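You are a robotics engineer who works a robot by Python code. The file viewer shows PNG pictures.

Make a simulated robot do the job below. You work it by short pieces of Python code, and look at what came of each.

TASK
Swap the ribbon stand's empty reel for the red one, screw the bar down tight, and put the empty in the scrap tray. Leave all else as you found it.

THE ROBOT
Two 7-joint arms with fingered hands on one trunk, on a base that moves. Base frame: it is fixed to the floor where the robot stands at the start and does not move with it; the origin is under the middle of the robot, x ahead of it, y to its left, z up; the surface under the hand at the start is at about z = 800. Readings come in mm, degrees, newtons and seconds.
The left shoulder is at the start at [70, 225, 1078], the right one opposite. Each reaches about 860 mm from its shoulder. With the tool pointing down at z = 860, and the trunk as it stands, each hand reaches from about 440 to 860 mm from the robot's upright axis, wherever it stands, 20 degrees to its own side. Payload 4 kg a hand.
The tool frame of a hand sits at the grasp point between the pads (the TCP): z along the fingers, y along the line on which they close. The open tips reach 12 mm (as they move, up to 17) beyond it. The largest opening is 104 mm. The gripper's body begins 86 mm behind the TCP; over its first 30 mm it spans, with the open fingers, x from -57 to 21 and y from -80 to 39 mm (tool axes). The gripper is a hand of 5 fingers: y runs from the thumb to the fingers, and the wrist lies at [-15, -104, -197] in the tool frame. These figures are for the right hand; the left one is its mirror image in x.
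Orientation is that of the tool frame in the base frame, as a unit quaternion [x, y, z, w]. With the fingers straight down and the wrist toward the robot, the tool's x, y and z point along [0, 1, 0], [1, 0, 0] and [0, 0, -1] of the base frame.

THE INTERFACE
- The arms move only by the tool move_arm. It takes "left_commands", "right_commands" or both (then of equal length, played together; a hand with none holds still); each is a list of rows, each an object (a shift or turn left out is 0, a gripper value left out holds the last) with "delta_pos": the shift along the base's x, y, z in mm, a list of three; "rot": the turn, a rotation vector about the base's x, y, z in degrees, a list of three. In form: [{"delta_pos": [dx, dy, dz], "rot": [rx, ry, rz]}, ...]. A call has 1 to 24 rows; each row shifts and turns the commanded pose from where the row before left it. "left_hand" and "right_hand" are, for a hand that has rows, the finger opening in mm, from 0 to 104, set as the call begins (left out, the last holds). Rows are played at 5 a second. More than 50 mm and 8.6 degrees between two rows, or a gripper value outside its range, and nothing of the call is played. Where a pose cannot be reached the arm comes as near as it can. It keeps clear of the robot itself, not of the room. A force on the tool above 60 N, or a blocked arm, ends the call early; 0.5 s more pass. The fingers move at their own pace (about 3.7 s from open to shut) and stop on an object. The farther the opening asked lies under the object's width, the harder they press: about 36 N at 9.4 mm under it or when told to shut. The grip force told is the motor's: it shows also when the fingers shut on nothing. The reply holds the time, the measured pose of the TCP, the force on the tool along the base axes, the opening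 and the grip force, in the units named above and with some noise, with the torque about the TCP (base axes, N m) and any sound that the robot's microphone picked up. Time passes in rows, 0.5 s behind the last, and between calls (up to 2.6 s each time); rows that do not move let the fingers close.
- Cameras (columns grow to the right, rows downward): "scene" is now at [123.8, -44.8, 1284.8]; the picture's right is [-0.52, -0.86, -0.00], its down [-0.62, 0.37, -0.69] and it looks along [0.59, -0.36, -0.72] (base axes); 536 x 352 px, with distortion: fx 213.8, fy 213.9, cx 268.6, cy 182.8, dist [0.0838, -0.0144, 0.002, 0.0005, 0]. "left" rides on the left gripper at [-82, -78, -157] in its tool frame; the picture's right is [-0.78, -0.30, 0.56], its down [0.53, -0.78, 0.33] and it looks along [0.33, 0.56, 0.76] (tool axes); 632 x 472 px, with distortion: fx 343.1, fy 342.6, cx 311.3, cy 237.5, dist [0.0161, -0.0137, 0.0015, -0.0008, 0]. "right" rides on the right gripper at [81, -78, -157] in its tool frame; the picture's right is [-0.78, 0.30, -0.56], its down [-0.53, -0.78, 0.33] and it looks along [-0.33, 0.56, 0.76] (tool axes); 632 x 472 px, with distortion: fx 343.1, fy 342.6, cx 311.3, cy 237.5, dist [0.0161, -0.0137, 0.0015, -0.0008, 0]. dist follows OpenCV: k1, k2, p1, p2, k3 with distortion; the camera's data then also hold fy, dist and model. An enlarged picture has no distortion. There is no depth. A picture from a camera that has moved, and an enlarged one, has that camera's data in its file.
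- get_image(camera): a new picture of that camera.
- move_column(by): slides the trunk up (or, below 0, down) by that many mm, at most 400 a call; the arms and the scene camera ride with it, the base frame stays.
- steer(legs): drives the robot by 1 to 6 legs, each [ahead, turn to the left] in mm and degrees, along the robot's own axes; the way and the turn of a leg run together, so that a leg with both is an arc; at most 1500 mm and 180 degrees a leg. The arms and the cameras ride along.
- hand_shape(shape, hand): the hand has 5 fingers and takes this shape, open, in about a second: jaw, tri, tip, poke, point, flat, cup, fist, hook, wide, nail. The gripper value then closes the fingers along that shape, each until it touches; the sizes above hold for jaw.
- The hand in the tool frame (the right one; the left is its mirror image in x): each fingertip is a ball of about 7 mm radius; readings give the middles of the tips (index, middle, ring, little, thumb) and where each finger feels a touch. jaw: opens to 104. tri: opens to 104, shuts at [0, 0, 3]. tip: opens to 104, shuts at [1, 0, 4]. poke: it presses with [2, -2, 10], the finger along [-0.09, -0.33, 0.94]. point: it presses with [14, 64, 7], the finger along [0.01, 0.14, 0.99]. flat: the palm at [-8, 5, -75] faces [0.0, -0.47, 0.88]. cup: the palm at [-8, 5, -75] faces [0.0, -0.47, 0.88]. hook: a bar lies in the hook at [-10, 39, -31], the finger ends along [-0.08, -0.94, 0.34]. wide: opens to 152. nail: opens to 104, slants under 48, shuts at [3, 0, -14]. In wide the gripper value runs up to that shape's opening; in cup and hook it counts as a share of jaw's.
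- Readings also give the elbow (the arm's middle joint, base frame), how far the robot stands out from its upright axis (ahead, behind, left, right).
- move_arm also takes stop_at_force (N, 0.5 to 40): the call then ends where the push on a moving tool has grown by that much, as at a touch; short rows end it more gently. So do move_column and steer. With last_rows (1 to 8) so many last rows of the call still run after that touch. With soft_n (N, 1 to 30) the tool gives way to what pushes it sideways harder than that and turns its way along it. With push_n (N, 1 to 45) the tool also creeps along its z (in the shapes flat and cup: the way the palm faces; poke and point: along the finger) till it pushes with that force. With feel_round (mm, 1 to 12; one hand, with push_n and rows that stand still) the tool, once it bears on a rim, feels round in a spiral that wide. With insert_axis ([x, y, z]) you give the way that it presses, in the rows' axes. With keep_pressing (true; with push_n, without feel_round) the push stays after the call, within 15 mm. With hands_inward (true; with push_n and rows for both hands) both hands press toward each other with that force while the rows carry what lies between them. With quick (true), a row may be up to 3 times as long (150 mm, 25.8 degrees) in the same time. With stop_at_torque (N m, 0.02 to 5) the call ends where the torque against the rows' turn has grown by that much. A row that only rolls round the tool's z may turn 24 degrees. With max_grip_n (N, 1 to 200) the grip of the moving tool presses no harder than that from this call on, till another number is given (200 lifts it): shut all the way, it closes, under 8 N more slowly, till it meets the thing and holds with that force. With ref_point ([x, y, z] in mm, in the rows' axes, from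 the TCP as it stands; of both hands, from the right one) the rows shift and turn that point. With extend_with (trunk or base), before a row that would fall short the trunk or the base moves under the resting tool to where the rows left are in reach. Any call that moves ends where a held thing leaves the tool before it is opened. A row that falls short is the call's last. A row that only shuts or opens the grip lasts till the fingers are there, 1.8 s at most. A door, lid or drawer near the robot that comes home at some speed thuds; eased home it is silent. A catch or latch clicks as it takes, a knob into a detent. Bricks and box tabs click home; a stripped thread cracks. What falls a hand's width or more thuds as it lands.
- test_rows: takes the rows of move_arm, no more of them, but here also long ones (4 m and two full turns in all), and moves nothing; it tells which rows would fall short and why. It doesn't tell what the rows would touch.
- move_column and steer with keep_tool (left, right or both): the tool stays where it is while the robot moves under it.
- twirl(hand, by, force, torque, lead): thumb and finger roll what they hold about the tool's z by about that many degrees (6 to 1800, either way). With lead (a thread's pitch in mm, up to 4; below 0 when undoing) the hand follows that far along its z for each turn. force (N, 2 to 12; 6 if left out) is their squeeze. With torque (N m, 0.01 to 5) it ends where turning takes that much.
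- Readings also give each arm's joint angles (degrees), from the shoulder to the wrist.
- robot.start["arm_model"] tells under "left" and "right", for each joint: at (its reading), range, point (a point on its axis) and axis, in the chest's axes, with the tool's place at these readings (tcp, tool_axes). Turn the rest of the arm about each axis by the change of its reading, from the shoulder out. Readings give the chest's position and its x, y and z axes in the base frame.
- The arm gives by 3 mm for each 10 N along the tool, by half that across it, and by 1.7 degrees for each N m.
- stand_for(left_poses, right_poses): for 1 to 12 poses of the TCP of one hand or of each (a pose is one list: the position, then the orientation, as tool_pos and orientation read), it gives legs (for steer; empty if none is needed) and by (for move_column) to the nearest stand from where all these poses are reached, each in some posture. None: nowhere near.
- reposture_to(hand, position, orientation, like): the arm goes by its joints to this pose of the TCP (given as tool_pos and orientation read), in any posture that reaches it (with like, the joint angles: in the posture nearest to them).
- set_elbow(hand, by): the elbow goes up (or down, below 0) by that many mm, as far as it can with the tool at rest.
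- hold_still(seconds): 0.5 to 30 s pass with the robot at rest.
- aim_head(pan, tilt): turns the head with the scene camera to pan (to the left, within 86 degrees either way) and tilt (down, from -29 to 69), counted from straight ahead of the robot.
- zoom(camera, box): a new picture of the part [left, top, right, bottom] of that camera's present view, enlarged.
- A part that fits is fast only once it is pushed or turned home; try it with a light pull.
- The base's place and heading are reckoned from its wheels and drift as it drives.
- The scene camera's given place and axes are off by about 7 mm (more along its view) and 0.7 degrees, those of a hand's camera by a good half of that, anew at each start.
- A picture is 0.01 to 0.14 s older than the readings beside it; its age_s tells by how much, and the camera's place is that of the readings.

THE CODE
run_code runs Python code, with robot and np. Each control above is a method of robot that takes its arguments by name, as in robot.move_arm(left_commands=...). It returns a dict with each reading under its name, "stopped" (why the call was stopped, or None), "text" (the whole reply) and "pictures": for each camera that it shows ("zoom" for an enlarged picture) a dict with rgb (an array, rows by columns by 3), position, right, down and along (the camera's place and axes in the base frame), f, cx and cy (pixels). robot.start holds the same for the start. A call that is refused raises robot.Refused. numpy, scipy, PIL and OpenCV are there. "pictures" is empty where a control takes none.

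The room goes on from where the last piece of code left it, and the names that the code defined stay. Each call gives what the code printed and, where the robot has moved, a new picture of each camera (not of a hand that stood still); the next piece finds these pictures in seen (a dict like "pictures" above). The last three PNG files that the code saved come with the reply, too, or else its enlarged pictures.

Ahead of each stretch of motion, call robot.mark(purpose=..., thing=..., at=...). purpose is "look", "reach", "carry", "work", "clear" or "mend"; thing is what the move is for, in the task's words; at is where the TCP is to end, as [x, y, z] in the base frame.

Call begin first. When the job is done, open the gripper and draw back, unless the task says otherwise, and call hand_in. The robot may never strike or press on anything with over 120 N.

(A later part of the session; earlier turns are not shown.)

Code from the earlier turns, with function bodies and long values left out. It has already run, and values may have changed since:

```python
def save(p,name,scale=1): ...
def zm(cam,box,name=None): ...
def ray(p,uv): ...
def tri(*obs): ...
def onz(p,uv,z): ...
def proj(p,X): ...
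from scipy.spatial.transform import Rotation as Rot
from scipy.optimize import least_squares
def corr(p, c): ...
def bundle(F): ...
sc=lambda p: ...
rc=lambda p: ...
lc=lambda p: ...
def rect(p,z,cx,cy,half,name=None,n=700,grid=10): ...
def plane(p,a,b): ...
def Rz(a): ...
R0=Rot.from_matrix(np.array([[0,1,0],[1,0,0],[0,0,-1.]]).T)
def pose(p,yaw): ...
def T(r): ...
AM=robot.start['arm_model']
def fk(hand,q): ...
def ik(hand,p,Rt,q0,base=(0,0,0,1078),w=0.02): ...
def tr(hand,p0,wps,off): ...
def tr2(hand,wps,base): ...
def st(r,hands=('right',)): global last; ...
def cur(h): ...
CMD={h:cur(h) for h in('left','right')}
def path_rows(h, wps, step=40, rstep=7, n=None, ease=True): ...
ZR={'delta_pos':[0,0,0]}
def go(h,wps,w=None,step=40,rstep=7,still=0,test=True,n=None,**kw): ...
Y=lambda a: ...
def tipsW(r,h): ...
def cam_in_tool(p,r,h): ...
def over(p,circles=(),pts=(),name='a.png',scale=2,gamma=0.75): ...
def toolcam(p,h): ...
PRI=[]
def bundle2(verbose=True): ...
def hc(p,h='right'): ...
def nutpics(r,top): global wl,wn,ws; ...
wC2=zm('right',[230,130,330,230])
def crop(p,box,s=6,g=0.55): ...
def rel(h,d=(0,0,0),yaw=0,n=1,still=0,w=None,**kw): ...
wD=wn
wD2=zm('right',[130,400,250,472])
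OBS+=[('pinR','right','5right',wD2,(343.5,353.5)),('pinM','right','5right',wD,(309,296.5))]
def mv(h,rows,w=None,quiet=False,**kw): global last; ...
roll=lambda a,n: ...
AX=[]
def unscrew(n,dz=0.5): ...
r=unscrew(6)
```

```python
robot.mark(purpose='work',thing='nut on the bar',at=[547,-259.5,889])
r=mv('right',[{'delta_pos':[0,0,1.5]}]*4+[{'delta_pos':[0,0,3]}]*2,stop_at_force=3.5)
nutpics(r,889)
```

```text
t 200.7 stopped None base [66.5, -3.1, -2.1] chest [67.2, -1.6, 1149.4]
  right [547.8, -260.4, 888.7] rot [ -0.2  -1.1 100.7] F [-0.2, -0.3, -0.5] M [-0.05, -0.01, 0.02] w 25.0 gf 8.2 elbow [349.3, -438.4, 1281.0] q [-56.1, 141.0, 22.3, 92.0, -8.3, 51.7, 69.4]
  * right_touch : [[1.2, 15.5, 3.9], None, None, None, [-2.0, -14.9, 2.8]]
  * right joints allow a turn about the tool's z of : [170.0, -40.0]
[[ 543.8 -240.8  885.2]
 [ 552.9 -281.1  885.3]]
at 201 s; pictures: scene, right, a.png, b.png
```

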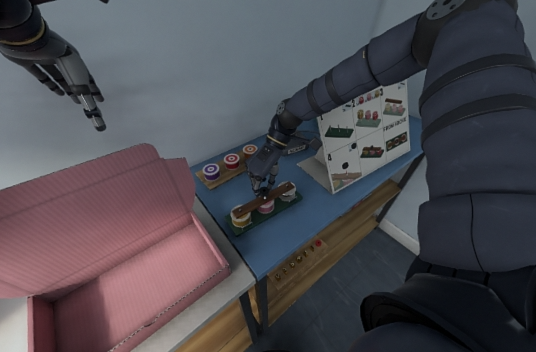

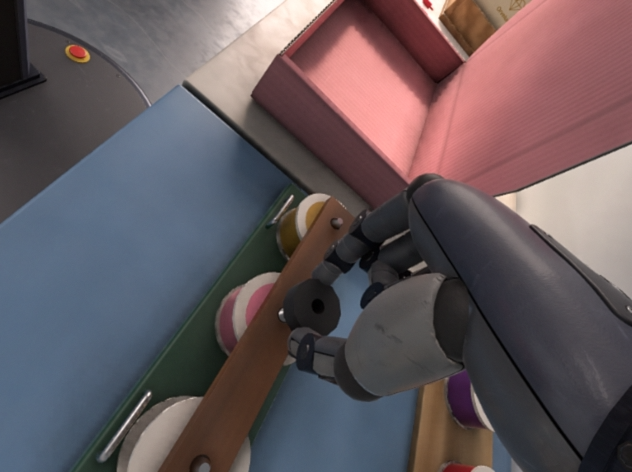

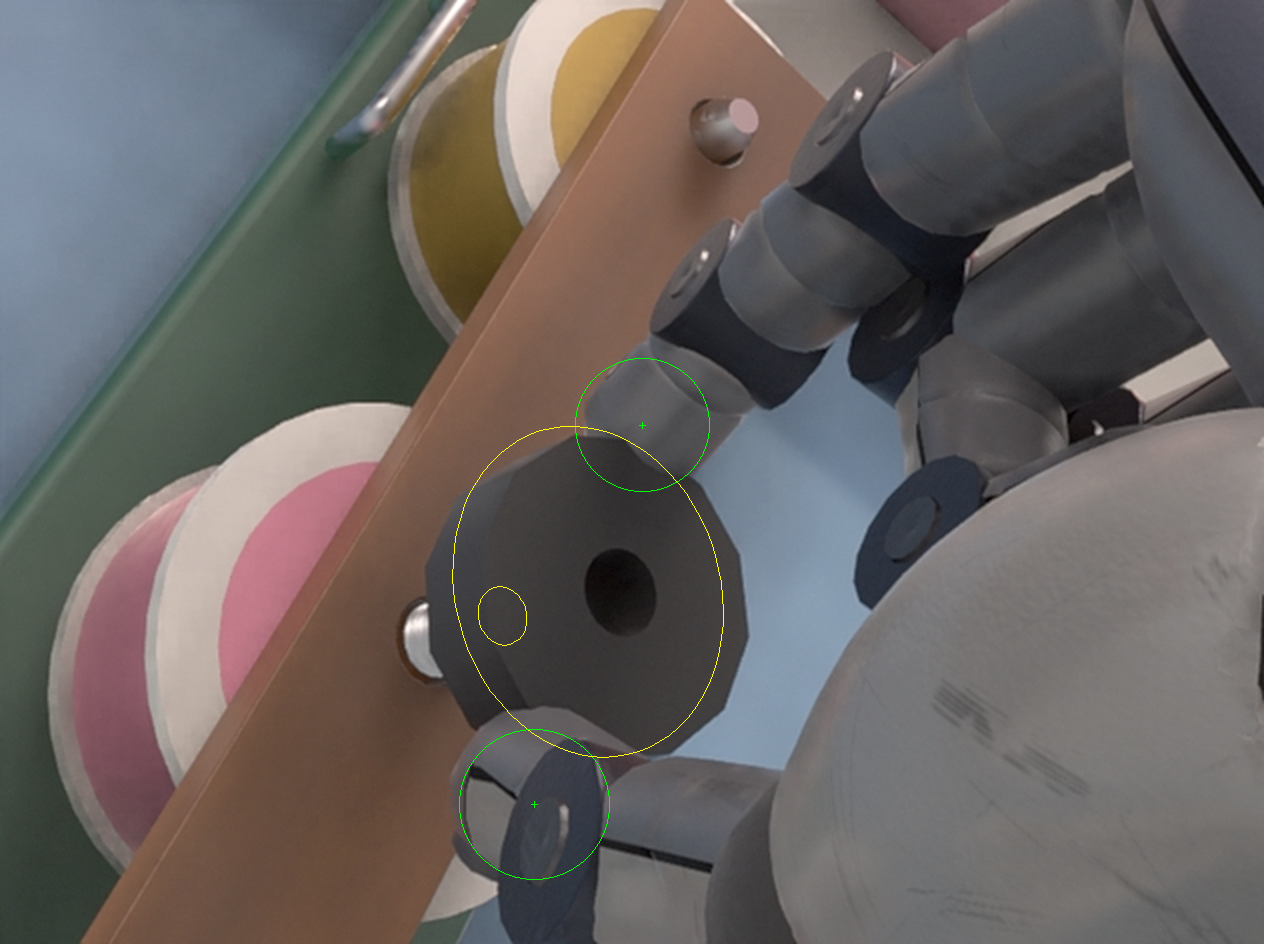

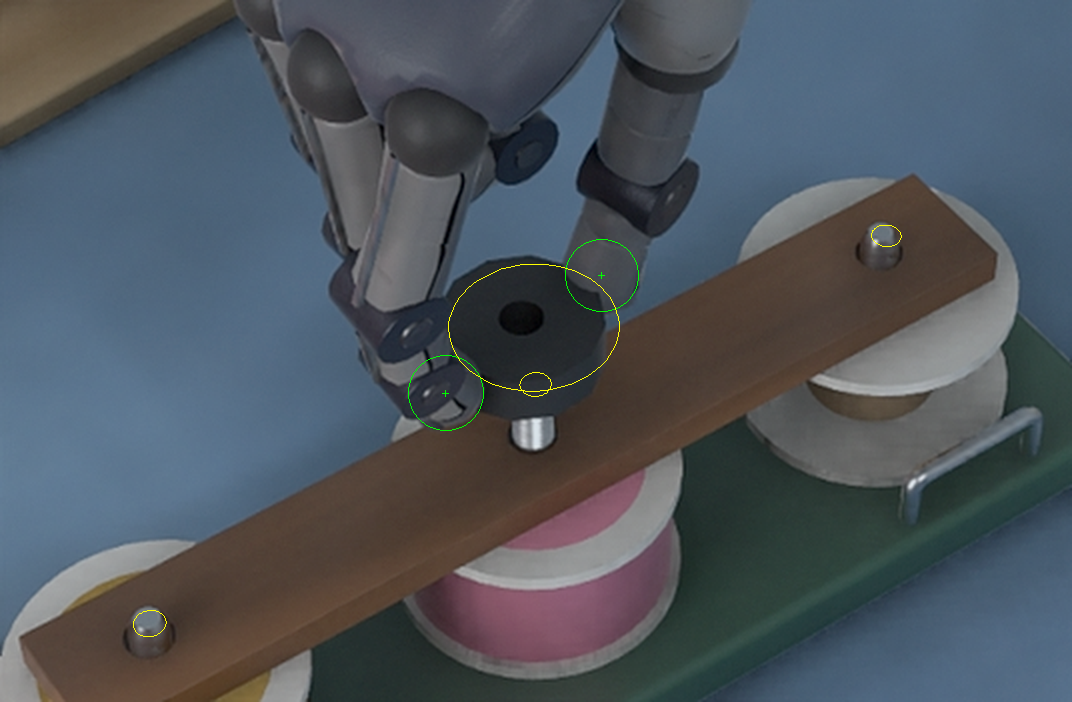

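```python
rE=r;wE=wn
OBS+=[('pinL','right','6right',wE,(371.3,57.5))]
PRI[:]=[('pinM',0,547.0,0.5),('pinM',1,-259.4,0.5)]
C,V,P=bundle2();pm=P['pinM'];pl=P['pinL'];pr=P['pinR']
def tpath(h,wps):
    p,R=CMD[h];rows=[]
    for w,r_ in wps:
        w=np.array(w,float);rows.append({'delta_pos':[float(x) for x in w-p],'rot':[float(x) for x in (r_*R.inv()).as_rotvec(degrees=True)]});p,R=w,r_
    t=robot.test_rows(**{h+'_commands':rows});print(t['text'])
print(CMD['right'][0],(CMD['right'][1]*R0.inv()).as_rotvec(degrees=True))
tpath('right',[((560,-265,900),Y(90)),((640,-295,885),Y(45)),((650,-300,815),Y(30))])
tpath('right',[((560,-265,900),Y(90)),((548,-346,900),Y(0)),((548,-346,845),Y(0)),((560,-340,920),Y(0)),((720,-380,920),Y(-45)),((775,-520,900),Y(-65)),((775,-520,843),Y(-65))])
tpath('right',[((540,-265,900),Y(90)),((450,-340,885),Y(45)),((445,-350,815),Y(30))])
```

```text
{'scene': array([-1.68,  2.01, -3.63,  0.19, -0.72, -0.04]), 'right': array([-3.87, -3.16,  2.35, -0.16,  0.07,  0.19]), 'left': array([-2.2 , -0.13,  1.18, -0.04, -0.51, -0.05])} [-0.67  0.12 -0.07] 30.210457765419925
barLB [ 558.1 -154.4  857.1] [0.7 0.6 1.7]
barLF [ 530.1 -155.4  857.2] [0.6 0.6 1.7]
barRB [ 563.2 -364.6  858.3] [0.7 0.5 1.8]
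barRF [ 536.1 -365.3  858.1] [0.7 0.5 1.8]
boardLB [ 825.7 -128.1  810.5] [1.8 1.1 2.4]
boardRF [ 755.7 -399.8  809.7] [2.  1.  2.8]
cardBL [ 474.6 -482.2  804.3] [1.6 1.5 3.4]
cardFoot [ 665.4 -479.9  805.4] [2.2 1.2 3.1]
cardTL [ 621.6 -479.8 1068. ] [3.1 1.5 2.3]
flapIn [ 621.5  -51.1 1057.5] [2.  1.  2.4]
flapTop [ 625.1  -93.8 1035.3] [1.8 1.  2.3]
orange [ 802.  -351.4  844. ] [1.5 1.  2.2]
pinL [ 544.6 -174.8  863. ] [0.5 0.5 1.6]
pinM [ 547.  -259.9  873.6] [0.3 0.3 1.5]
pinR [ 549.5 -345.   863.9] [0.6 0.4 1.8]
purple [ 777.6 -177.   843.1] [1.4 0.9 2.1]
red [ 790.4 -264.2  843.2] [1.4 0.9 2.1]
[ 546.5 -259.9  888.4] [ -0.4  -1.  100.5]
every row is in reach
right fingertips at the last pose, as now bent (base frame): [[668.0, -289.0, 812.0], [653.0, -307.0, 875.0], [660.0, -323.0, 882.0], [664.0, -334.0, 887.0], [633.0, -311.0, 813.0]]
right hand would fall short: row 6, 7 (row 6: joint 1, 2 at its end (1 is at the shoulder); short by 96.0 mm and 13.0 degrees; another posture of the arm reaches the last pose; with extend_with the robot looks for a place from which the rows are in reach)
right fingertips at the last pose, as now bent (base frame): [[784.0, -537.0, 840.0], [768.0, -521.0, 903.0], [751.0, -526.0, 910.0], [740.0, -529.0, 915.0], [766.0, -501.0, 841.0]]
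every row is in reach
right fingertips at the last pose, as now bent (base frame): [[463.0, -339.0, 812.0], [448.0, -357.0, 875.0], [455.0, -373.0, 882.0], [459.0, -384.0, 887.0], [428.0, -361.0, 813.0]]
at 201 s; pictures: scene
```

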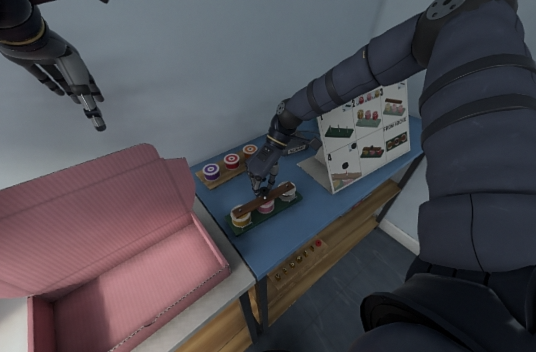

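```python
NUT=np.array([452.,-305.,814.])
robot.mark(purpose='carry',thing='nut',at=list(NUT))
r=go('right',[((540,-263,897),Y(98)),((470,-297,880),Y(76)),((452,-305,850),Y(70)),((452,-305,824),Y(70))],step=30)
r=mv('right',[{'delta_pos':[0,0,-2]}]*10,stop_at_force=1.5)
wn=zm('right',[230,200,410,370],'a.png');ws=zm('scene',[255,195,315,240],'b.png')
```

```text
t 202.5 stopped None base [66.5, -3.1, -2.1] chest [67.8, -0.8, 1149.4]
  right [453.3, -305.0, 825.0] rot [ 0.   0.2 70.3] F [0.0, 0.3, -0.3] M [0.0, 0.03, 0.02] w 25.0 gf 8.1 elbow [268.3, -506.1, 1266.4] q [-45.2, 124.7, 2.2, 115.8, -9.5, 20.4, 77.9]
  * right_touch : [[0.9, 14.6, 3.7], None, None, None, [-1.5, -15.2, 3.0]]
  * right joints allow a turn about the tool's z of : [150.0, -120.0]
t 204.4 stopped stopped in row 7 (right hand): the force on the tool changed by as much as was asked; the commanded pose now lies on the row's line, as far along as the tool got base [66.5, -3.1, -2.1] chest [67.3, -0.8, 1149.4]
  right [453.7, -305.2, 816.2] rot [ 0.   0.  70.3] F [0.2, -0.9, 0.8] M [-0.04, -0.01, -0.01] w 25.0 gf 8.0 elbow [271.2, -506.9, 1257.1] q [-47.7, 124.2, 3.6, 115.1, -9.5, 19.6, 77.1]
  * right_touch : [[0.8, 15.7, 4.5], None, None, None, [-0.7, -15.4, 2.4]]
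  * right joints allow a turn about the tool's z of : [150.0, -110.0]
  * stopped in row 7 (right hand) : the force on the tool changed by as much as was asked; the commanded pose now lies on the row's line, as far along as the tool got
at 204 s; pictures: scene, right, a.png, b.png
```

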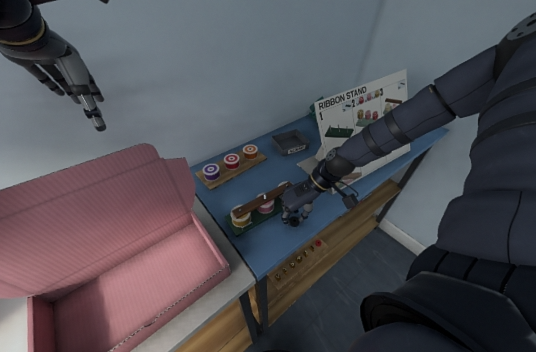

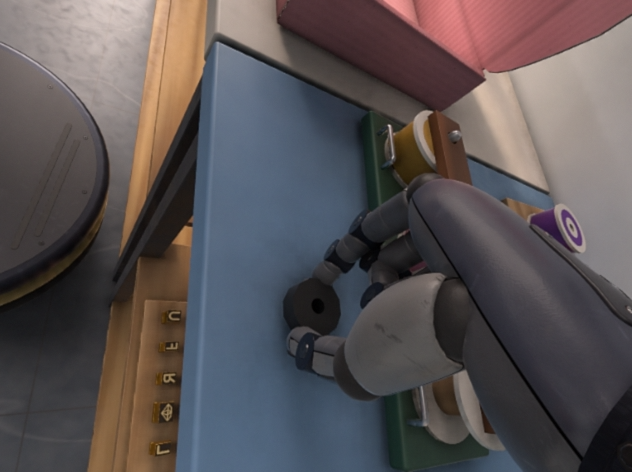

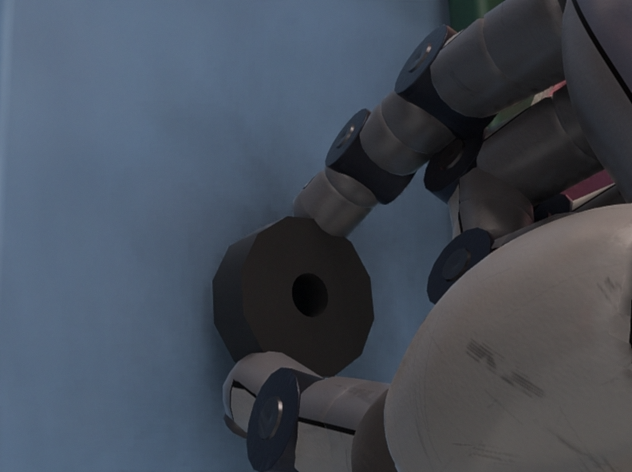

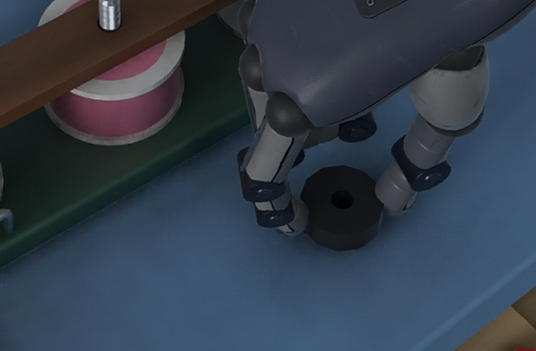

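```python
rF=last;wF=wn
print('nut top',*tri((hc(wn),(310,295)),(corr(ws,C['scene']),(341,200))))
NUT=np.array([453.2,-305.1,815.8])
robot.mark(purpose='clear',thing='nut',at=[447,-325,915])
r=mv('right',[ZR,{'delta_pos':[0,0,10]},{'delta_pos':[0,0,25]},{'delta_pos':[-2,-7,35]},{'delta_pos':[-4,-13,30]}],w=46)
wn=zm('right',[190,240,330,380],'a.png');ws=zm('scene',[255,195,315,240],'b.png')
BASE=(67,-1.5,-2.06,1148.5)
q0=np.array(r['right_joint angles'])
for tgt,yaw in [((440,-400,930),40),((450,-390,940),30)]:
  for like in ([20,70,-40,115,40,-40,40],[30,55,-35,120,50,-50,30]):
    q1,e,pts=ik('right',tgt,Y(yaw),np.array(like,float),BASE);print(tgt,yaw,q1,round(e,2),'elbow',pts[3])
    print('   ',[ (Rz(BASE[2]).apply(fk('right',q0+(q1-q0)*s)[0])+[BASE[0],BASE[1],BASE[3]]).round().tolist() for s in np.linspace(0,1,7)])
```

```text
nut top [ 454.7 -304.4  817.2] [0.2 0.2]
t 206.7 stopped None base [66.5, -3.1, -2.1] chest [66.8, -1.6, 1148.6]
  right [446.9, -325.7, 916.9] rot [-0.1  0.1 70.3] F [0.2, 0.1, 0.2] M [0.0, 0.02, 0.02] w 45.6 gf 0.1 elbow [210.8, -490.2, 1332.1] q [-21.3, 129.0, -11.5, 119.3, -7.5, 31.8, 81.6]
  * right joints allow a turn about the tool's z of : [70.0, -240.0]
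(440, -400, 930) 40 [ 45.7 104.5 -57.3 121.5 112.9 -42.6 -33. ] 0.04 elbow [  77.1 -550.7 1202.8]
    [[445.0, -326.0, 916.0], [507.0, -357.0, 956.0], [539.0, -413.0, 984.0], [536.0, -464.0, 985.0], [510.0, -483.0, 964.0], [475.0, -459.0, 938.0], [440.0, -400.0, 930.0]]
(440, -400, 930) 40 [ -7.4  52.6  31.8 121.6  83.  -92.5 -25.7] 0.02 elbow [ 111.2 -496.6  955.8]
    [[445.0, -326.0, 916.0], [549.0, -316.0, 961.0], [606.0, -362.0, 1005.0], [608.0, -421.0, 1011.0], [570.0, -450.0, 982.0], [510.0, -437.0, 948.0], [440.0, -400.0, 930.0]]
(450, -390, 940) 30 [ 40.6 105.1 -50.7 125.5 101.7 -39.5 -12.2] 0.04 elbow [  80.5 -549.7 1210.9]
    [[445.0, -326.0, 916.0], [502.0, -346.0, 954.0], [534.0, -389.0, 982.0], [538.0, -431.0, 989.0], [519.0, -451.0, 975.0], [488.0, -436.0, 953.0], [450.0, -390.0, 940.0]]
(450, -390, 940) 30 [ -6.8  54.1  30.  125.5  77.6 -89.6 -12.5] 0.02 elbow [ 114.3 -501.7  962.7]
    [[445.0, -326.0, 916.0], [543.0, -311.0, 959.0], [599.0, -347.0, 1003.0], [606.0, -399.0, 1014.0], [574.0, -429.0, 992.0], [518.0, -422.0, 960.0], [450.0, -390.0, 940.0]]
at 207 s; pictures: scene, right, a.png, b.png
```

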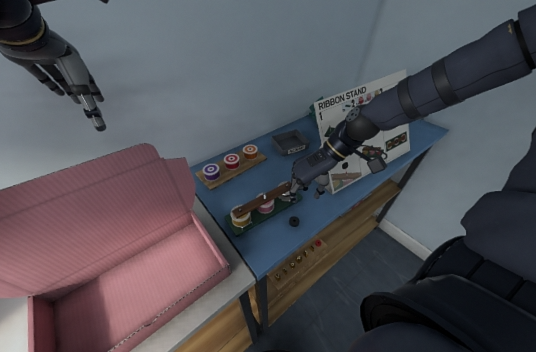

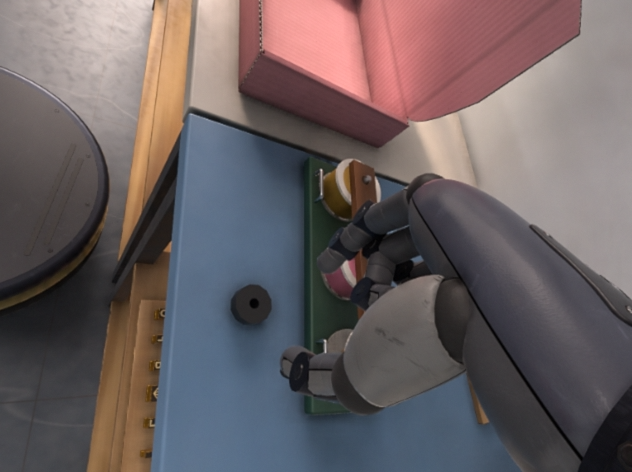

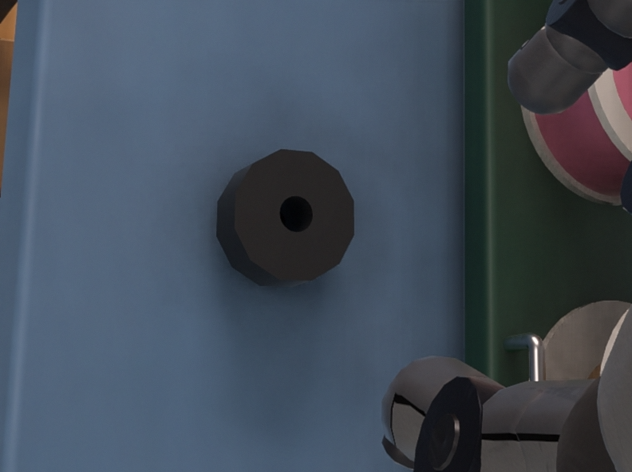

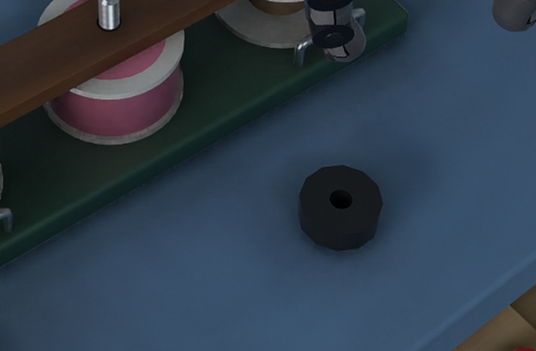

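```python
rG=last;wG=wn;wGs=ws
print('nut top',*tri((hc(wn),(296,213.5)),(corr(ws,C['scene']),(340.5,199.5))))
def W(v,base=None):
    base=base or BASE
    return Rz(base[2]).apply(v)+[base[0],base[1],base[3]]
HP=np.array([[0,0,10],[0,40,5],[0,-40,5],[-58,40,-80],[-58,-70,-110],[81,-78,-157],[-15,-104,-197.]])
# card as point cloud
ss,tt=np.meshgrid(np.linspace(0,1,25),np.linspace(0,400,30))
CARD=np.stack([474+ss*148,-480-tt,804+ss*264],-1).reshape(-1,3)
from scipy.spatial import cKDTree
KT=cKDTree(CARD)
def ikq2(tgt,R,q2,qi):
    Rb=Rz(BASE[2]).as_matrix();o=np.array([BASE[0],BASE[1],BASE[3]]);pl_=Rb.T@(np.array(tgt)-o);Rl=Rb.T@R.as_matrix()
    lo,hi=np.array(AM['right']['range']).T
    def res(q):
        a,b,_=fk('right',q);return np.concatenate([a-pl_,200*Rot.from_matrix(b@Rl.T).as_rotvec(),[0.3*(q[1]-q2)]])
    s=least_squares(res,np.array(qi,float),bounds=(lo,hi));return s.x,np.linalg.norm(s.fun[:6])
for tgt,yaw in [((430,-380,930),20),((430,-380,930),50),((420,-370,930),70),((400,-400,930),10),((447,-325,917),70)]:
    for q2 in (82,70,55):
        q1,e=ikq2(tgt,Y(yaw),q2,[0,q2,0,125,50,-50,30])
        tr_=[];dm=1e9
        for s in np.linspace(0,1,11):
            a,b,pts=fk('right',q0+(q1-q0)*s);tr_.append(W(a));dm=min(dm,KT.query(W(a+HP@b.T))[0].min())
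        tr_=np.array(tr_);dev=np.linalg.norm(tr_-np.linspace(tr_[0],tr_[-1],11),axis=1).max()
        print(tgt,yaw,q1,round(e,1),'dev',round(dev),'card',round(dm),'mid',tr_[5])
```

```text
nut top [ 455.  -304.7  816.5] [0.5 0.5]
(430, -380, 930) 20 [ 84.4 104.7 -90.  133.4  81.9 -48.5   8.9] 0.6 dev 150 card 45 mid [ 507.4 -462.7  997.1]
(430, -380, 930) 20 [ 84.4 104.6 -90.  133.3  81.9 -48.6   9. ] 0.9 dev 150 card 44 mid [ 507.5 -462.8  997. ]
(430, -380, 930) 20 [-18.3  55.   35.3 133.4  72.2 -84.    0. ] 0.0 dev 169 card 75 mid [ 589.1 -355.7  998.2]
(430, -380, 930) 50 [ 85.2 100.4 -90.  122.1 110.1 -54.6 -38. ] 0.5 dev 190 card 27 mid [ 516.2 -511.8  991.7]
(430, -380, 930) 50 [ 85.2 100.3 -90.  122.1 110.1 -54.7 -38. ] 0.7 dev 190 card 27 mid [ 516.4 -511.9  991.6]
(430, -380, 930) 50 [ -8.1  55.   29.7 122.2  88.9 -92.  -31.7] 0.0 dev 192 card 33 mid [ 602.3 -415.   998.7]
(420, -370, 930) 70 [ 85.6  96.2 -90.  117.8 119.5 -64.  -58.8] 0.3 dev 210 card 16 mid [ 515.1 -533.2  978.6]
(420, -370, 930) 70 [ 85.6  96.2 -90.  117.8 119.5 -64.1 -58.8] 0.6 dev 210 card 16 mid [ 515.2 -533.3  978.5]
(420, -370, 930) 70 [  -0.8   55.    23.3  117.9   96.3 -100.3  -47.2] 0.0 dev 206 card 15 mid [ 599.4 -445.6  990.9]
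(400, -400, 930) 10 [ 83.3 112.5 -90.  137.9  76.3 -48.4  18.1] 0.9 dev 147 card 61 mid [ 492.9 -463.5 1003.2]
(400, -400, 930) 10 [ 83.3 112.4 -90.  137.9  76.3 -48.5  18.2] 1.2 dev 147 card 61 mid [ 493.1 -463.6 1003.2]
(400, -400, 930) 10 [-35.4  55.   49.4 138.   70.9 -79.1   7.9] 0.0 dev 173 card 90 mid [ 577.  -324.8  991.8]
(447, -325, 917) 70 [-66.   91.6  59.  119.2 115.3 -57.3 -51.1] 0.3 dev 145 card 101 mid [ 588.1 -311.   931.4]
(447, -325, 917) 70 [-66.   91.5  59.  119.2 115.3 -57.3 -51.1] 0.6 dev 145 card 101 mid [ 587.9 -310.9  931.4]
(447, -325, 917) 70 [  7.4  55.    9.3 119.1  92.3 -94.  -42. ] 0.0 dev 194 card 22 mid [ 595.3 -434.5  974.7]
at 207 s; pictures: none, as the robot has not moved
```

```python
def pole_err(wrist_chest):
    sh=np.array(AM['right']['point'][1]);v=wrist_chest-sh;d=np.linalg.norm(v)
    from scipy.optimize import brentq
    f=lambda q4:fk('right',[0,90,0,q4,0,0,0])[2][5]-fk('right',[0,90,0,q4,0,0,0])[2][1]
    q4=brentq(lambda a:np.linalg.norm(f(a))-d,20,160)
    return np.degrees(np.arccos(-v[1]/d)-np.arccos(-f(q4)[1]/d))
wr=fk('right',q0)[2][5]
for dx,dy in [(0,0),(-3,-4),(-5,-7),(-7,-10),(-10,-14)]: print(dx,dy,pole_err(wr+[dx,dy,0]))
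```

```text
0 0 1.1154036440926056
-3 -4 0.2835785723273568
-5 -7 -0.29483660485031504
-7 -10 -0.8697363727158537
-10 -14 -1.6871808005020308
at 207 s; pictures: none, as the robot has not moved
```

```python
robot.mark(purpose='reach',thing='empty reel',at=[443,-331,917])
r=mv('right',[{'delta_pos':[-4,-5.5,0]}])
q0=np.array(r['right_joint angles']);print(pole_err(fk('right',q0)[2][5]))
r=robot.set_elbow(hand='right',by=-310);st(r)
tpath('right',[((420,-420,930),Y(30)),((548,-346,900),Y(0)),((548,-346,845),Y(0)),((560,-340,920),Y(0)),((720,-380,920),Y(-45)),((775,-520,900),Y(-65)),((775,-520,843),Y(-65))])
```

```text
t 207.2 stopped None base [66.5, -3.1, -2.2] chest [66.4, -1.9, 1148.6]
  right [442.6, -331.0, 914.6] rot [-0.1  0.1 70.3] F [0.0, 0.4, 0.0] M [0.0, -0.01, 0.0] w 45.6 gf 0.0 elbow [206.9, -493.5, 1332.3] q [-20.4, 128.7, -12.8, 119.2, -7.8, 32.4, 81.1]
  * right joints allow a turn about the tool's z of : [70.0, -240.0]
0.2654812731017652
t 209.0 stopped None base [66.5, -3.1, -2.1] chest [68.4, -0.4, 1147.7]
  right [441.7, -330.0, 916.0] rot [ 0.   0.2 70.3] F [0.9, -0.2, -0.1] M [-0.01, -0.01, -0.01] w 45.6 gf 0.0 elbow [140.1, -557.8, 1161.4] q [-12.3, 92.7, 4.1, 119.2, -62.5, 56.2, 126.4]
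  * right hand out of reach, approached as far as the arm can : row 1
right hand would fall short: row 6, 7 (row 6: joint 1, 2 at its end (1 is at the shoulder); short by 94.0 mm and 12.0 degrees; another posture of the arm reaches the last pose; with extend_with the robot looks for a place from which the rows are in reach)
right fingertips at the last pose, as now bent (base frame): [[787.0, -546.0, 838.0], [764.0, -519.0, 890.0], [748.0, -523.0, 897.0], [738.0, -527.0, 904.0], [761.0, -491.0, 839.0]]
at 209 s; pictures: scene, right
```

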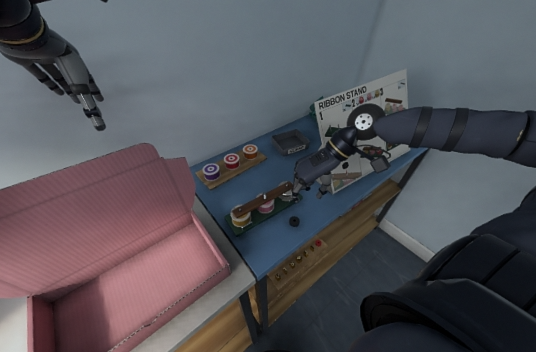

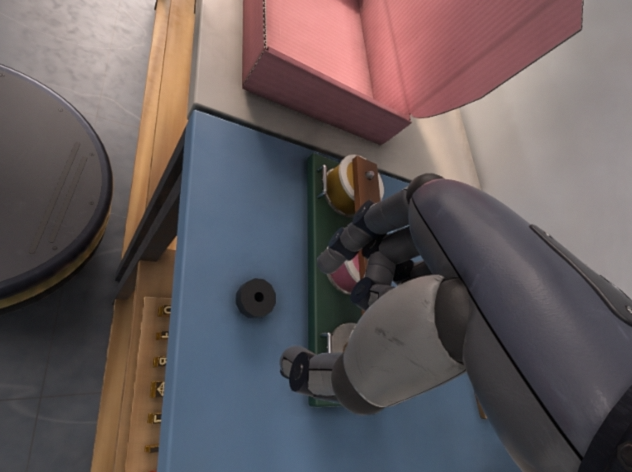

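```python
q0=np.array(last['right_joint angles'])
def segdist(pts,a,b):
    d=b-a;t=np.clip((pts-a)@d/(d@d+1e-9),0,1);return np.linalg.norm(pts-(a+t[:,None]*d),axis=1)
for tgt,yaw in [((430,-400,960),0),((430,-400,1020),0),((470,-400,1020),-10),((500,-390,1000),0),((520,-370,1000),0),((520,-370,960),0),((400,-420,1050),0),((548,-346,930),0)]:
    for q2 in (75,55,40):
        q1,e=ikq2(tgt,Y(yaw),q2,[0,q2,0,125,50,-70,30])
        tr_=[];dm=1e9
        for s in np.linspace(0,1,21):
            a,b,pts=fk('right',q0+(q1-q0)*s);tr_.append(W(a));dm=min(dm,KT.query(W(a+HP@b.T))[0].min())
        tr_=np.array(tr_);dev=segdist(tr_,tr_[0],tr_[-1]).max()
        if e<0.1: print(tgt,yaw,q1,'dev',round(dev),'card',round(dm),'mid',tr_[10],'elbow',W(pts[3]))
```

```text
(430, -400, 960) 0 [-66.   73.   72.2 137.2  70.5 -66.4  31.8] dev 223 card 85 mid [ 577.  -300.6 1098.7] elbow [  48.3 -547.2 1111.3]
(430, -400, 960) 0 [-12.9  55.   36.8 137.3  63.1 -93.6  20.1] dev 262 card 49 mid [ 601.5 -355.7 1150.6] elbow [  94.4 -504.8  970.1]
(430, -400, 960) 0 [   2.7   40.    33.9  137.3   54.9 -110.2   10. ] dev 286 card 41 mid [ 604.2 -400.7 1183.1] elbow [ 149.  -450.2  904.1]
(430, -400, 1020) 0 [-46.6  75.   69.  135.6  79.3 -80.3  30. ] dev 229 card 84 mid [ 594.7 -323.5 1158.4] elbow [  73.1 -550.5 1097.1]
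(430, -400, 1020) 0 [   7.3   55.    33.1  135.6   68.3 -109.3   21.6] dev 260 card 66 mid [ 607.2 -384.  1209.2] elbow [ 158.4 -506.5  972. ]
(470, -400, 1020) -10 [  1.2  75.   22.9 132.   68.  -91.   41.2] dev 215 card 61 mid [ 613.5 -338.9 1167.7] elbow [ 137.3 -549.9 1071.2]
(470, -400, 1020) -10 [  18.6   55.    18.   132.    57.6 -110.9   30.9] dev 236 card 46 mid [ 619.9 -386.9 1201.3] elbow [ 195.7 -505.1  980.2]
(500, -390, 1000) 0 [ 10.1  75.    8.8 126.7  69.  -82.8  31.5] dev 195 card 61 mid [ 621.  -342.5 1145. ] elbow [ 151.1 -549.2 1071. ]
(500, -390, 1000) 0 [  18.9   55.    12.5  126.7   59.1 -102.1   22.1] dev 219 card 30 mid [ 630.2 -388.2 1176.6] elbow [ 197.6 -504.1  979.3]
(500, -390, 1000) 0 [  24.6   40.5   16.9  126.7   49.  -115.    12.3] dev 240 card 17 mid [ 628.3 -426.5 1200. ] elbow [ 241.1 -451.5  931.8]
(520, -370, 1000) 0 [ 29.6  75.  -12.4 125.3  67.2 -82.3  35.6] dev 178 card 67 mid [ 625.3 -337.1 1139.1] elbow [ 178.5 -548.3 1080.5]
(520, -370, 1000) 0 [  25.8   55.     3.1  125.3   57.2 -101.1   25.8] dev 204 card 47 mid [ 635.9 -380.5 1168.1] elbow [ 218.9 -503.   987.8]
(520, -370, 1000) 0 [  28.4   40.    10.1  125.3   46.9 -113.7   15.5] dev 227 card 20 mid [ 635.5 -418.1 1189.7] elbow [ 257.2 -448.3  937.6]
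(520, -370, 960) 0 [ 19.5  75.   -9.9 126.   62.4 -76.4  36.4] dev 184 card 51 mid [ 618.4 -326.  1108.6] elbow [ 165.4 -548.  1071.6]
(520, -370, 960) 0 [ 17.1  55.    4.1 126.   53.8 -94.4  25.2] dev 211 card 47 mid [ 632.3 -367.9 1138.4] elbow [ 193.3 -502.3  974.7]
(520, -370, 960) 0 [  20.    40.    10.8  126.    44.7 -106.6   14.6] dev 234 card 20 mid [ 634.6 -404.5 1160.8] elbow [ 224.9 -447.3  920.1]
(400, -420, 1050) 0 [   7.    56.7   43.2  134.9   75.6 -115.    19.9] dev 281 card 98 mid [ 600.3 -403.5 1242.1] elbow [ 153.8 -513.1  982. ]
(548, -346, 930) 0 [ 45.   75.  -43.7 122.7  57.6 -69.7  43.6] dev 165 card 52 mid [ 618.3 -312.1 1075.3] elbow [ 197.4 -546.5 1089.1]
(548, -346, 930) 0 [ 22.   55.   -8.9 122.7  49.  -88.4  29.5] dev 198 card 30 mid [ 637.5 -354.9 1106.4] elbow [ 209.3 -500.3  978.3]
(548, -346, 930) 0 [ 20.6  40.    1.5 122.8  40.5 -99.6  18.2] dev 223 card 23 mid [ 642.7 -389.  1126.9] elbow [ 228.5 -444.9  919.4]
at 209 s; pictures: none, as the robot has not moved
```

```python
HP2=np.vstack([HP,[[100,-90,-175],[24,60,-90],[-58,60,-90],[-58,-68,-129]]])
for tgt,yaw in [((548,-302,920),2),((548,-302,950),2),((530,-290,940),2)]:
    for q2 in (78,70,62):
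        q1,e=ikq2(tgt,Y(yaw),q2,[30,q2,-30,125,50,-70,30])
        tr_=[];dm=1e9;dfl=1e9
        for s in np.linspace(0,1,21):
            a,b,pts=fk('right',q0+(q1-q0)*s);tr_.append(W(a));hp=W(a+HP2@b.T);d=KT.query(hp)[0]
            if d.min()<dm: dm=d.min();which=(d.argmin(),round(s,2),hp[d.argmin()])
            dfl=min(dfl,np.linalg.norm(hp-P['flapTop'],axis=1).min())
        tr_=np.array(tr_);dev=segdist(tr_,tr_[0],tr_[-1]).max()
        print(tgt,yaw,q1,round(e,2),'dev',round(dev),'card',round(dm),which,'flap',round(dfl),'minz',tr_[:,2].min().round(),'elbow',W(pts[3]))
```

```text
(548, -302, 920) 2 [ 84.3  73.7 -90.  125.3  55.6 -63.   55.9] 0.11 dev 147 card 114 (np.int64(9), np.float64(0.8), array([ 637.3, -367.2, 1077.8])) flap 145 minz 917.0 elbow [ 228.6 -543.6 1137.7]
(548, -302, 920) 2 [ 51.1  70.  -51.9 125.3  53.2 -72.4  48.7] 0.0 dev 163 card 87 (np.int64(3), np.float64(0.75), array([ 621.8, -394.7, 1085.6])) flap 151 minz 917.0 elbow [ 224.8 -537.  1078.1]
(548, -302, 920) 2 [ 34.1  62.  -30.1 125.3  49.8 -81.1  41.6] 0.0 dev 179 card 70 (np.int64(3), np.float64(0.75), array([ 617.7, -414.3, 1090.4])) flap 153 minz 917.0 elbow [ 224.5 -519.  1022.8]
(548, -302, 950) 2 [ 89.7  73.9 -90.  125.6  60.7 -65.9  54. ] 0.1 dev 143 card 113 (np.int64(3), np.float64(0.8), array([ 625.3, -368.4, 1086.2])) flap 147 minz 917.0 elbow [ 228.1 -544.  1148.2]
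(548, -302, 950) 2 [ 55.5  70.  -50.8 125.6  57.5 -76.   47.7] 0.0 dev 159 card 88 (np.int64(3), np.float64(0.8), array([ 620.7, -395.7, 1093.1])) flap 152 minz 917.0 elbow [ 229.9 -537.3 1087. ]
(548, -302, 950) 2 [ 39.   62.  -29.6 125.6  53.6 -85.1  41.4] 0.0 dev 176 card 73 (np.int64(3), np.float64(0.8), array([ 616.6, -412.8, 1095.4])) flap 154 minz 917.0 elbow [ 234.8 -519.4 1032.5]
(530, -290, 940) 2 [ 87.8  74.5 -90.  129.8  57.5 -66.8  58. ] 0.09 dev 151 card 127 (np.int64(9), np.float64(0.85), array([ 621. , -353.7, 1079.1])) flap 142 minz 917.0 elbow [ 224.6 -545.  1144.6]
(530, -290, 940) 2 [ 50.7  70.  -48.  129.8  54.7 -77.3  50.6] 0.0 dev 167 card 101 (np.int64(3), np.float64(0.8), array([ 607.7, -381.4, 1085. ])) flap 148 minz 917.0 elbow [ 224.3 -537.3 1078.7]
(530, -290, 940) 2 [ 35.3  62.  -28.4 129.8  51.4 -85.9  44.2] 0.0 dev 182 card 87 (np.int64(3), np.float64(0.8), array([ 604.2, -397.3, 1087. ])) flap 149 minz 917.0 elbow [ 227.1 -519.3 1025.6]
at 209 s; pictures: none, as the robot has not moved
```

```python
tgt=[543.,-298.,915.]
q1,e=ikq2(tgt,Y(1.5),72,[60,72,-60,125,55,-70,50]);print(q1,e)
robot.mark(purpose='reach',thing='bar',at=tgt)
r=robot.reposture_to(hand='right',position=tgt,orientation=[float(x) for x in Y(1.5).as_quat()],like=[float(x) for x in q1]);st(r)
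CMD['right']=(np.array(tgt),Y(1.5))
if not r['stopped']:
    r=robot.hand_shape(shape='tri',hand='right');st(r);print(r['right_fingertips'])
tpath('right',[((548,-302,860),Y(1.5)),((588,-270,875),Y(76)),((588,-270,860),Y(76)),((548,-346,900),Y(0)),((548,-346,845),Y(0)),((560,-340,920),Y(0)),((720,-380,920),Y(-45)),((775,-520,900),Y(-65)),((775,-520,843),Y(-65))])
```

```text
[ 60.2  72.  -63.9 126.5  52.7 -69.5  53.1] 2.362098546534118e-13
t 212.5 stopped None base [66.5, -3.1, -2.1] chest [68.2, -0.8, 1148.0]
  right [541.1, -298.7, 916.1] rot [-0.1  0.2  1.6] F [0.7, -0.9, -0.4] M [0.03, 0.02, 0.0] w 45.5 gf 0.1 elbow [224.7, -541.5, 1092.3] q [58.3, 71.8, -61.4, 126.6, 52.8, -70.3, 52.4]
t 213.4 stopped None base [66.5, -3.1, -2.1] chest [68.4, -0.7, 1148.0]
  right [543.0, -298.5, 914.8] rot [-0.1  0.1  1.6] F [-0.1, 0.1, -0.2] M [-0.01, 0.0, 0.02] w 94.4 gf 0.1 elbow [224.1, -540.8, 1091.9] q [58.3, 71.6, -61.4, 126.5, 52.6, -70.3, 52.4]
[[7.5, 58.7, 2.6], [-9.4, 55.5, 3.8], [-25.2, -7.4, -54.9], [-35.2, -8.5, -62.6], [0.1, -58.9, 2.0]]
every row is in reach
right fingertips at the last pose, as now bent (base frame): [[808.0, -570.0, 840.0], [791.0, -576.0, 839.0], [749.0, -524.0, 898.0], [739.0, -528.0, 905.0], [750.0, -466.0, 842.0]]
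at 214 s; pictures: scene, right
```

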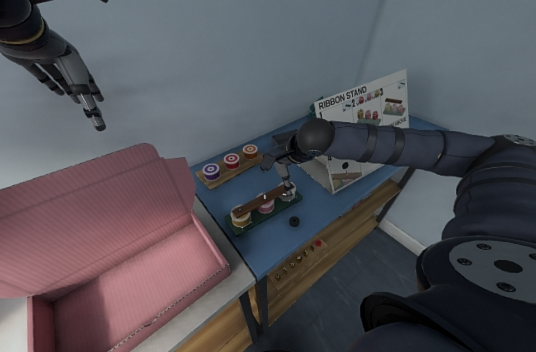

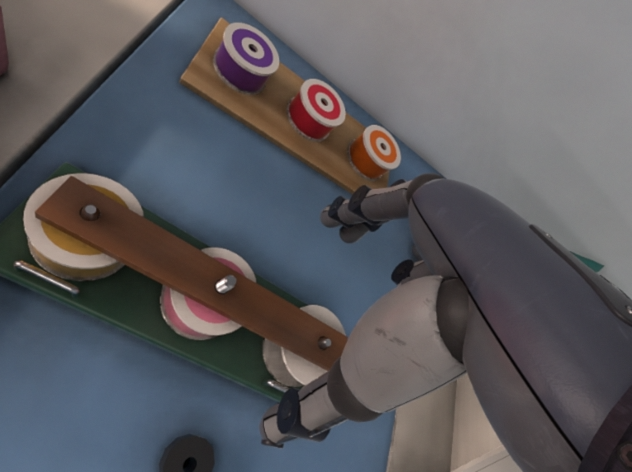

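```python
rH=last
v1=zm('right',[15,160,155,290],'a.png');v2=zm('right',[150,235,290,345],'b.png');v3=zm('right',[250,295,370,395],'c.png');v4=zm('right',[200,10,410,190])
```

```text
at 214 s; pictures: a.png, b.png, c.png
```

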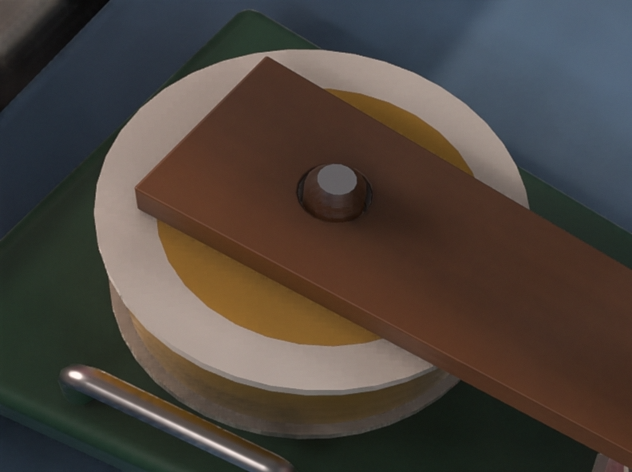

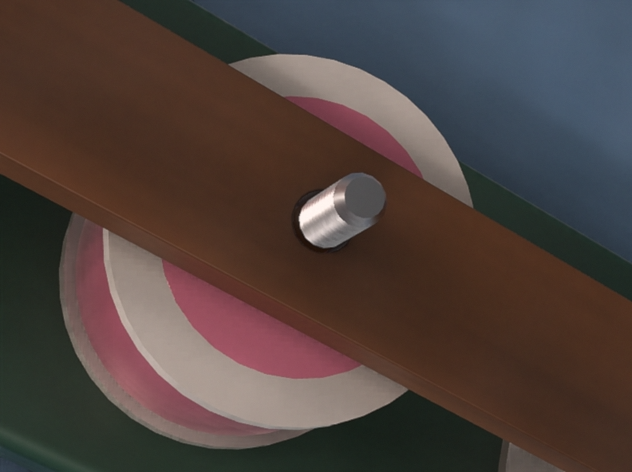

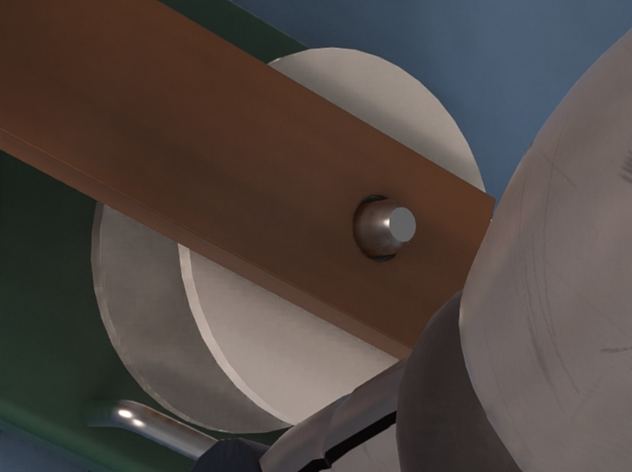

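```python
OBS+=[('pinL','right','7right',v1,(337.5,179.5)),('barLF','right','7right',v1,(137,186)),('barLB','right','7right',v1,(267,57)),('pinM','right','7right',v2,(364,196.5)),('pinR','right','7right',v3,(402.5,224)),('barRB','right','7right',v3,(495,198)),
 ('nutT','right','8right',wF,(310,295)),('nutT','right','9right',wG,(296,213.5)),('nutT','scene','9scene',wGs,(340.5,199.5)),('pinM','scene','9scene',wGs,(108,-8))][:-1]
C,V,P=bundle2();pm=P['pinM'];pl=P['pinL'];pr=P['pinR']
q=corr(v1,C['right']+V['7right'])
o,d=ray(q,(137,208));b=P['barLF'];t=((b-o)[:2]@d[:2])/(d[:2]@d[:2]);print('bar LF bottom',o+t*d)
q4=corr(wC2,C['right']+V['4right']);o,d=ray(q4,(204,105));t=((b-o)[:2]@d[:2])/(d[:2]@d[:2]);print('bar LF bottom',o+t*d)
at=lambda p,z:np.array([p[0],p[1],z])
zb=np.mean([P[k][2] for k in('barLF','barLB','barRF','barRB')]);print(zb)
for v,pp,nm in((v1,pl,'a.png'),(v2,pm,'b.png'),(v3,pr,'c.png')):
    over(corr(v,C['right']+V['7right']),circles=[(pp,2.6),(at(pp,zb),5),(at(pp,zb-8),29),(at(pp,zb-42),29)],name=nm,scale=1.5)
```

```text
{'scene': array([-1.37,  2.37, -3.33,  0.21, -0.74, -0.01]), 'right': array([-3.82, -2.99,  2.19, -0.16,  0.08,  0.2 ]), 'left': array([-2.14, -0.26,  1.16, -0.03, -0.52, -0.05])} [-0.56  0.08 -0.07] 34.81786728868691
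barLB [ 558.2 -154.6  857.1] [0.6 0.6 1.7]
barLF [ 530.5 -155.4  857. ] [0.6 0.6 1.7]
barRB [ 564.  -364.7  857.5] [0.6 0.5 1.7]
barRF [ 536.4 -365.4  857.8] [0.7 0.5 1.7]
boardLB [ 826.  -128.2  810.6] [1.7 1.1 2.4]
boardRF [ 756.2 -400.   809.4] [2.  0.9 2.7]
cardBL [ 475.  -482.4  803.8] [1.6 1.5 3.3]
cardFoot [ 666.  -480.2  805. ] [2.1 1.2 3. ]
cardTL [ 622.1 -480.1 1067.9] [3.  1.5 2.3]
flapIn [ 621.8  -51.2 1057.4] [2.  1.  2.3]
flapTop [ 625.4  -94.  1035.1] [1.8 1.  2.3]
nutT [ 454.8 -304.6  816.6] [1.5 0.8 2.8]
orange [ 802.4 -351.5  844. ] [1.5 1.  2.1]
pinL [ 544.8 -174.9  863. ] [0.5 0.5 1.6]
pinM [ 547.1 -260.   873.6] [0.3 0.3 1.5]
pinR [ 549.6 -345.2  863.9] [0.5 0.4 1.6]
purple [ 777.9 -177.1  843.2] [1.3 0.9 2. ]
red [ 790.7 -264.3  843.3] [1.4 0.9 2. ]
bar LF bottom [ 530.4 -155.3  849.3]
bar LF bottom [ 530.5 -155.4  849.2]
857.329501510899
at 214 s; pictures: a.png, b.png, c.png
```

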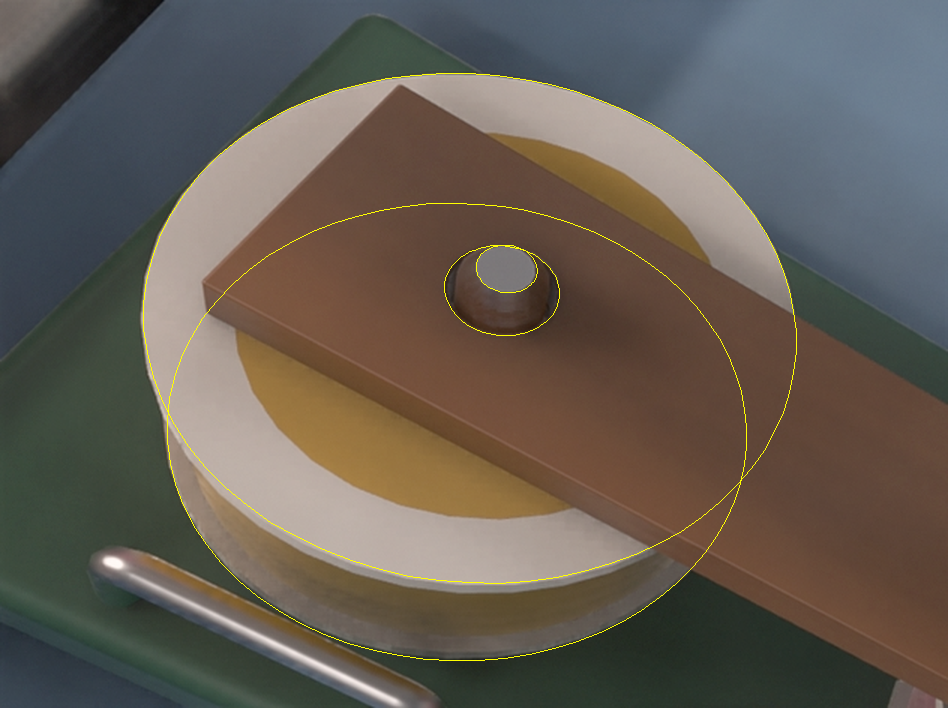

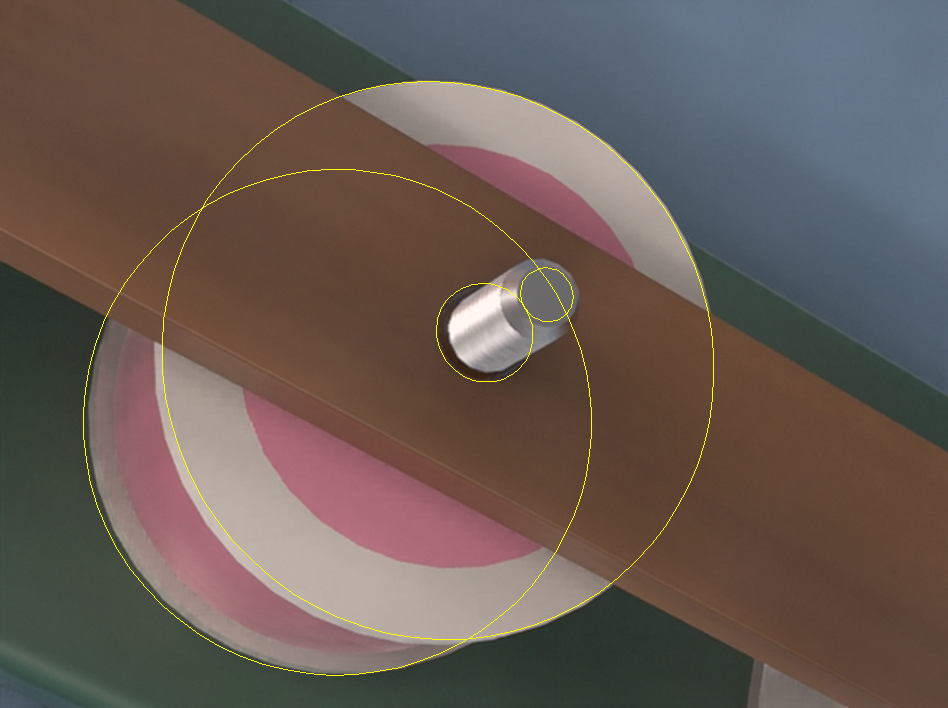

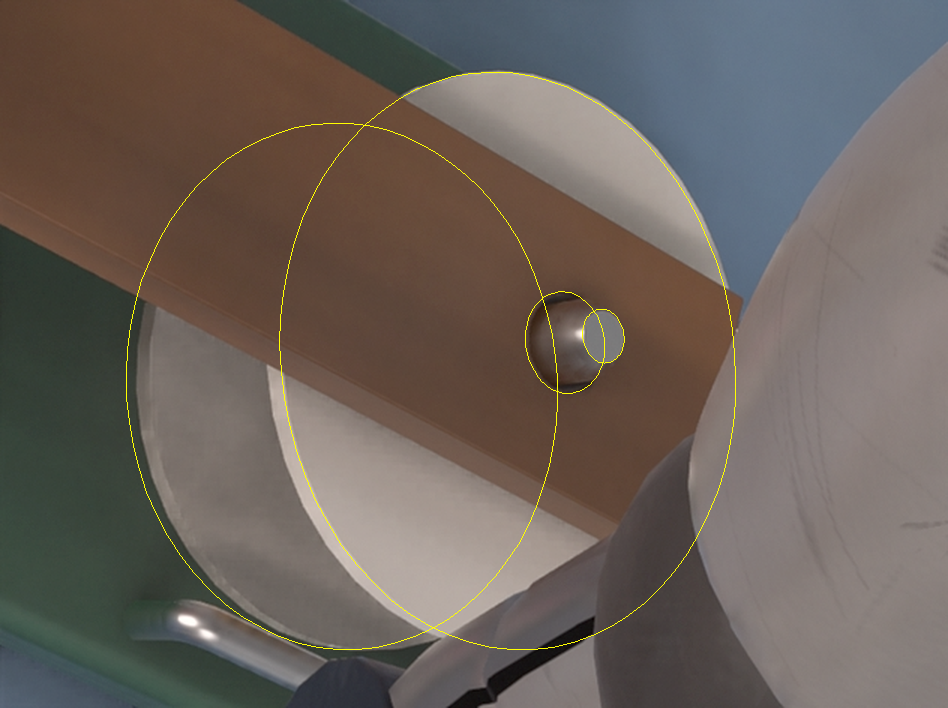

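```python
BAR=np.array([548.3,-301.8,856.5])
robot.mark(purpose='reach',thing='bar',at=list(BAR))
r=go('right',[((548.3,-301.8,890),Y(1.6)),(BAR,Y(1.6))],w=44,n=9)
def look(r,box=[200,190,420,390],circles=(),sbox=[225,165,305,225],scale=1.6):
    global wn,ws
    wn=zm('right',box);tw=tipsW(r,'right');print('tips',tw[[0,1,4]].round(1).tolist())
    pts=[(tw[i],7) for i in (0,1,4)]
    over(hc(wn),circles=circles,pts=pts,name='a.png',scale=scale)
    ws=zm('scene',sbox);over(corr(ws,C['scene']),circles=circles,pts=pts,name='b.png',scale=2)
look(r,circles=[(pm,3),(pr,2.6),(pl,2.6)])
```

```text
t 215.8 stopped None base [66.5, -3.1, -2.1] chest [68.5, -0.7, 1148.0]
  right [549.0, -302.5, 856.4] rot [-0.1  0.2  1.6] F [-0.6, -0.2, 0.1] M [-0.02, -0.04, -0.01] w 43.6 gf 0.1 elbow [225.2, -536.9, 1076.3] q [51.5, 70.2, -64.5, 122.7, 44.4, -63.3, 54.1]
  * right joints allow a turn about the tool's z of : [120.0, -210.0]
tips [[577.9, -292.5, 852.2], [578.2, -310.4, 851.9], [518.7, -303.2, 853.5]]
at 216 s; pictures: scene, right, a.png, b.png
```

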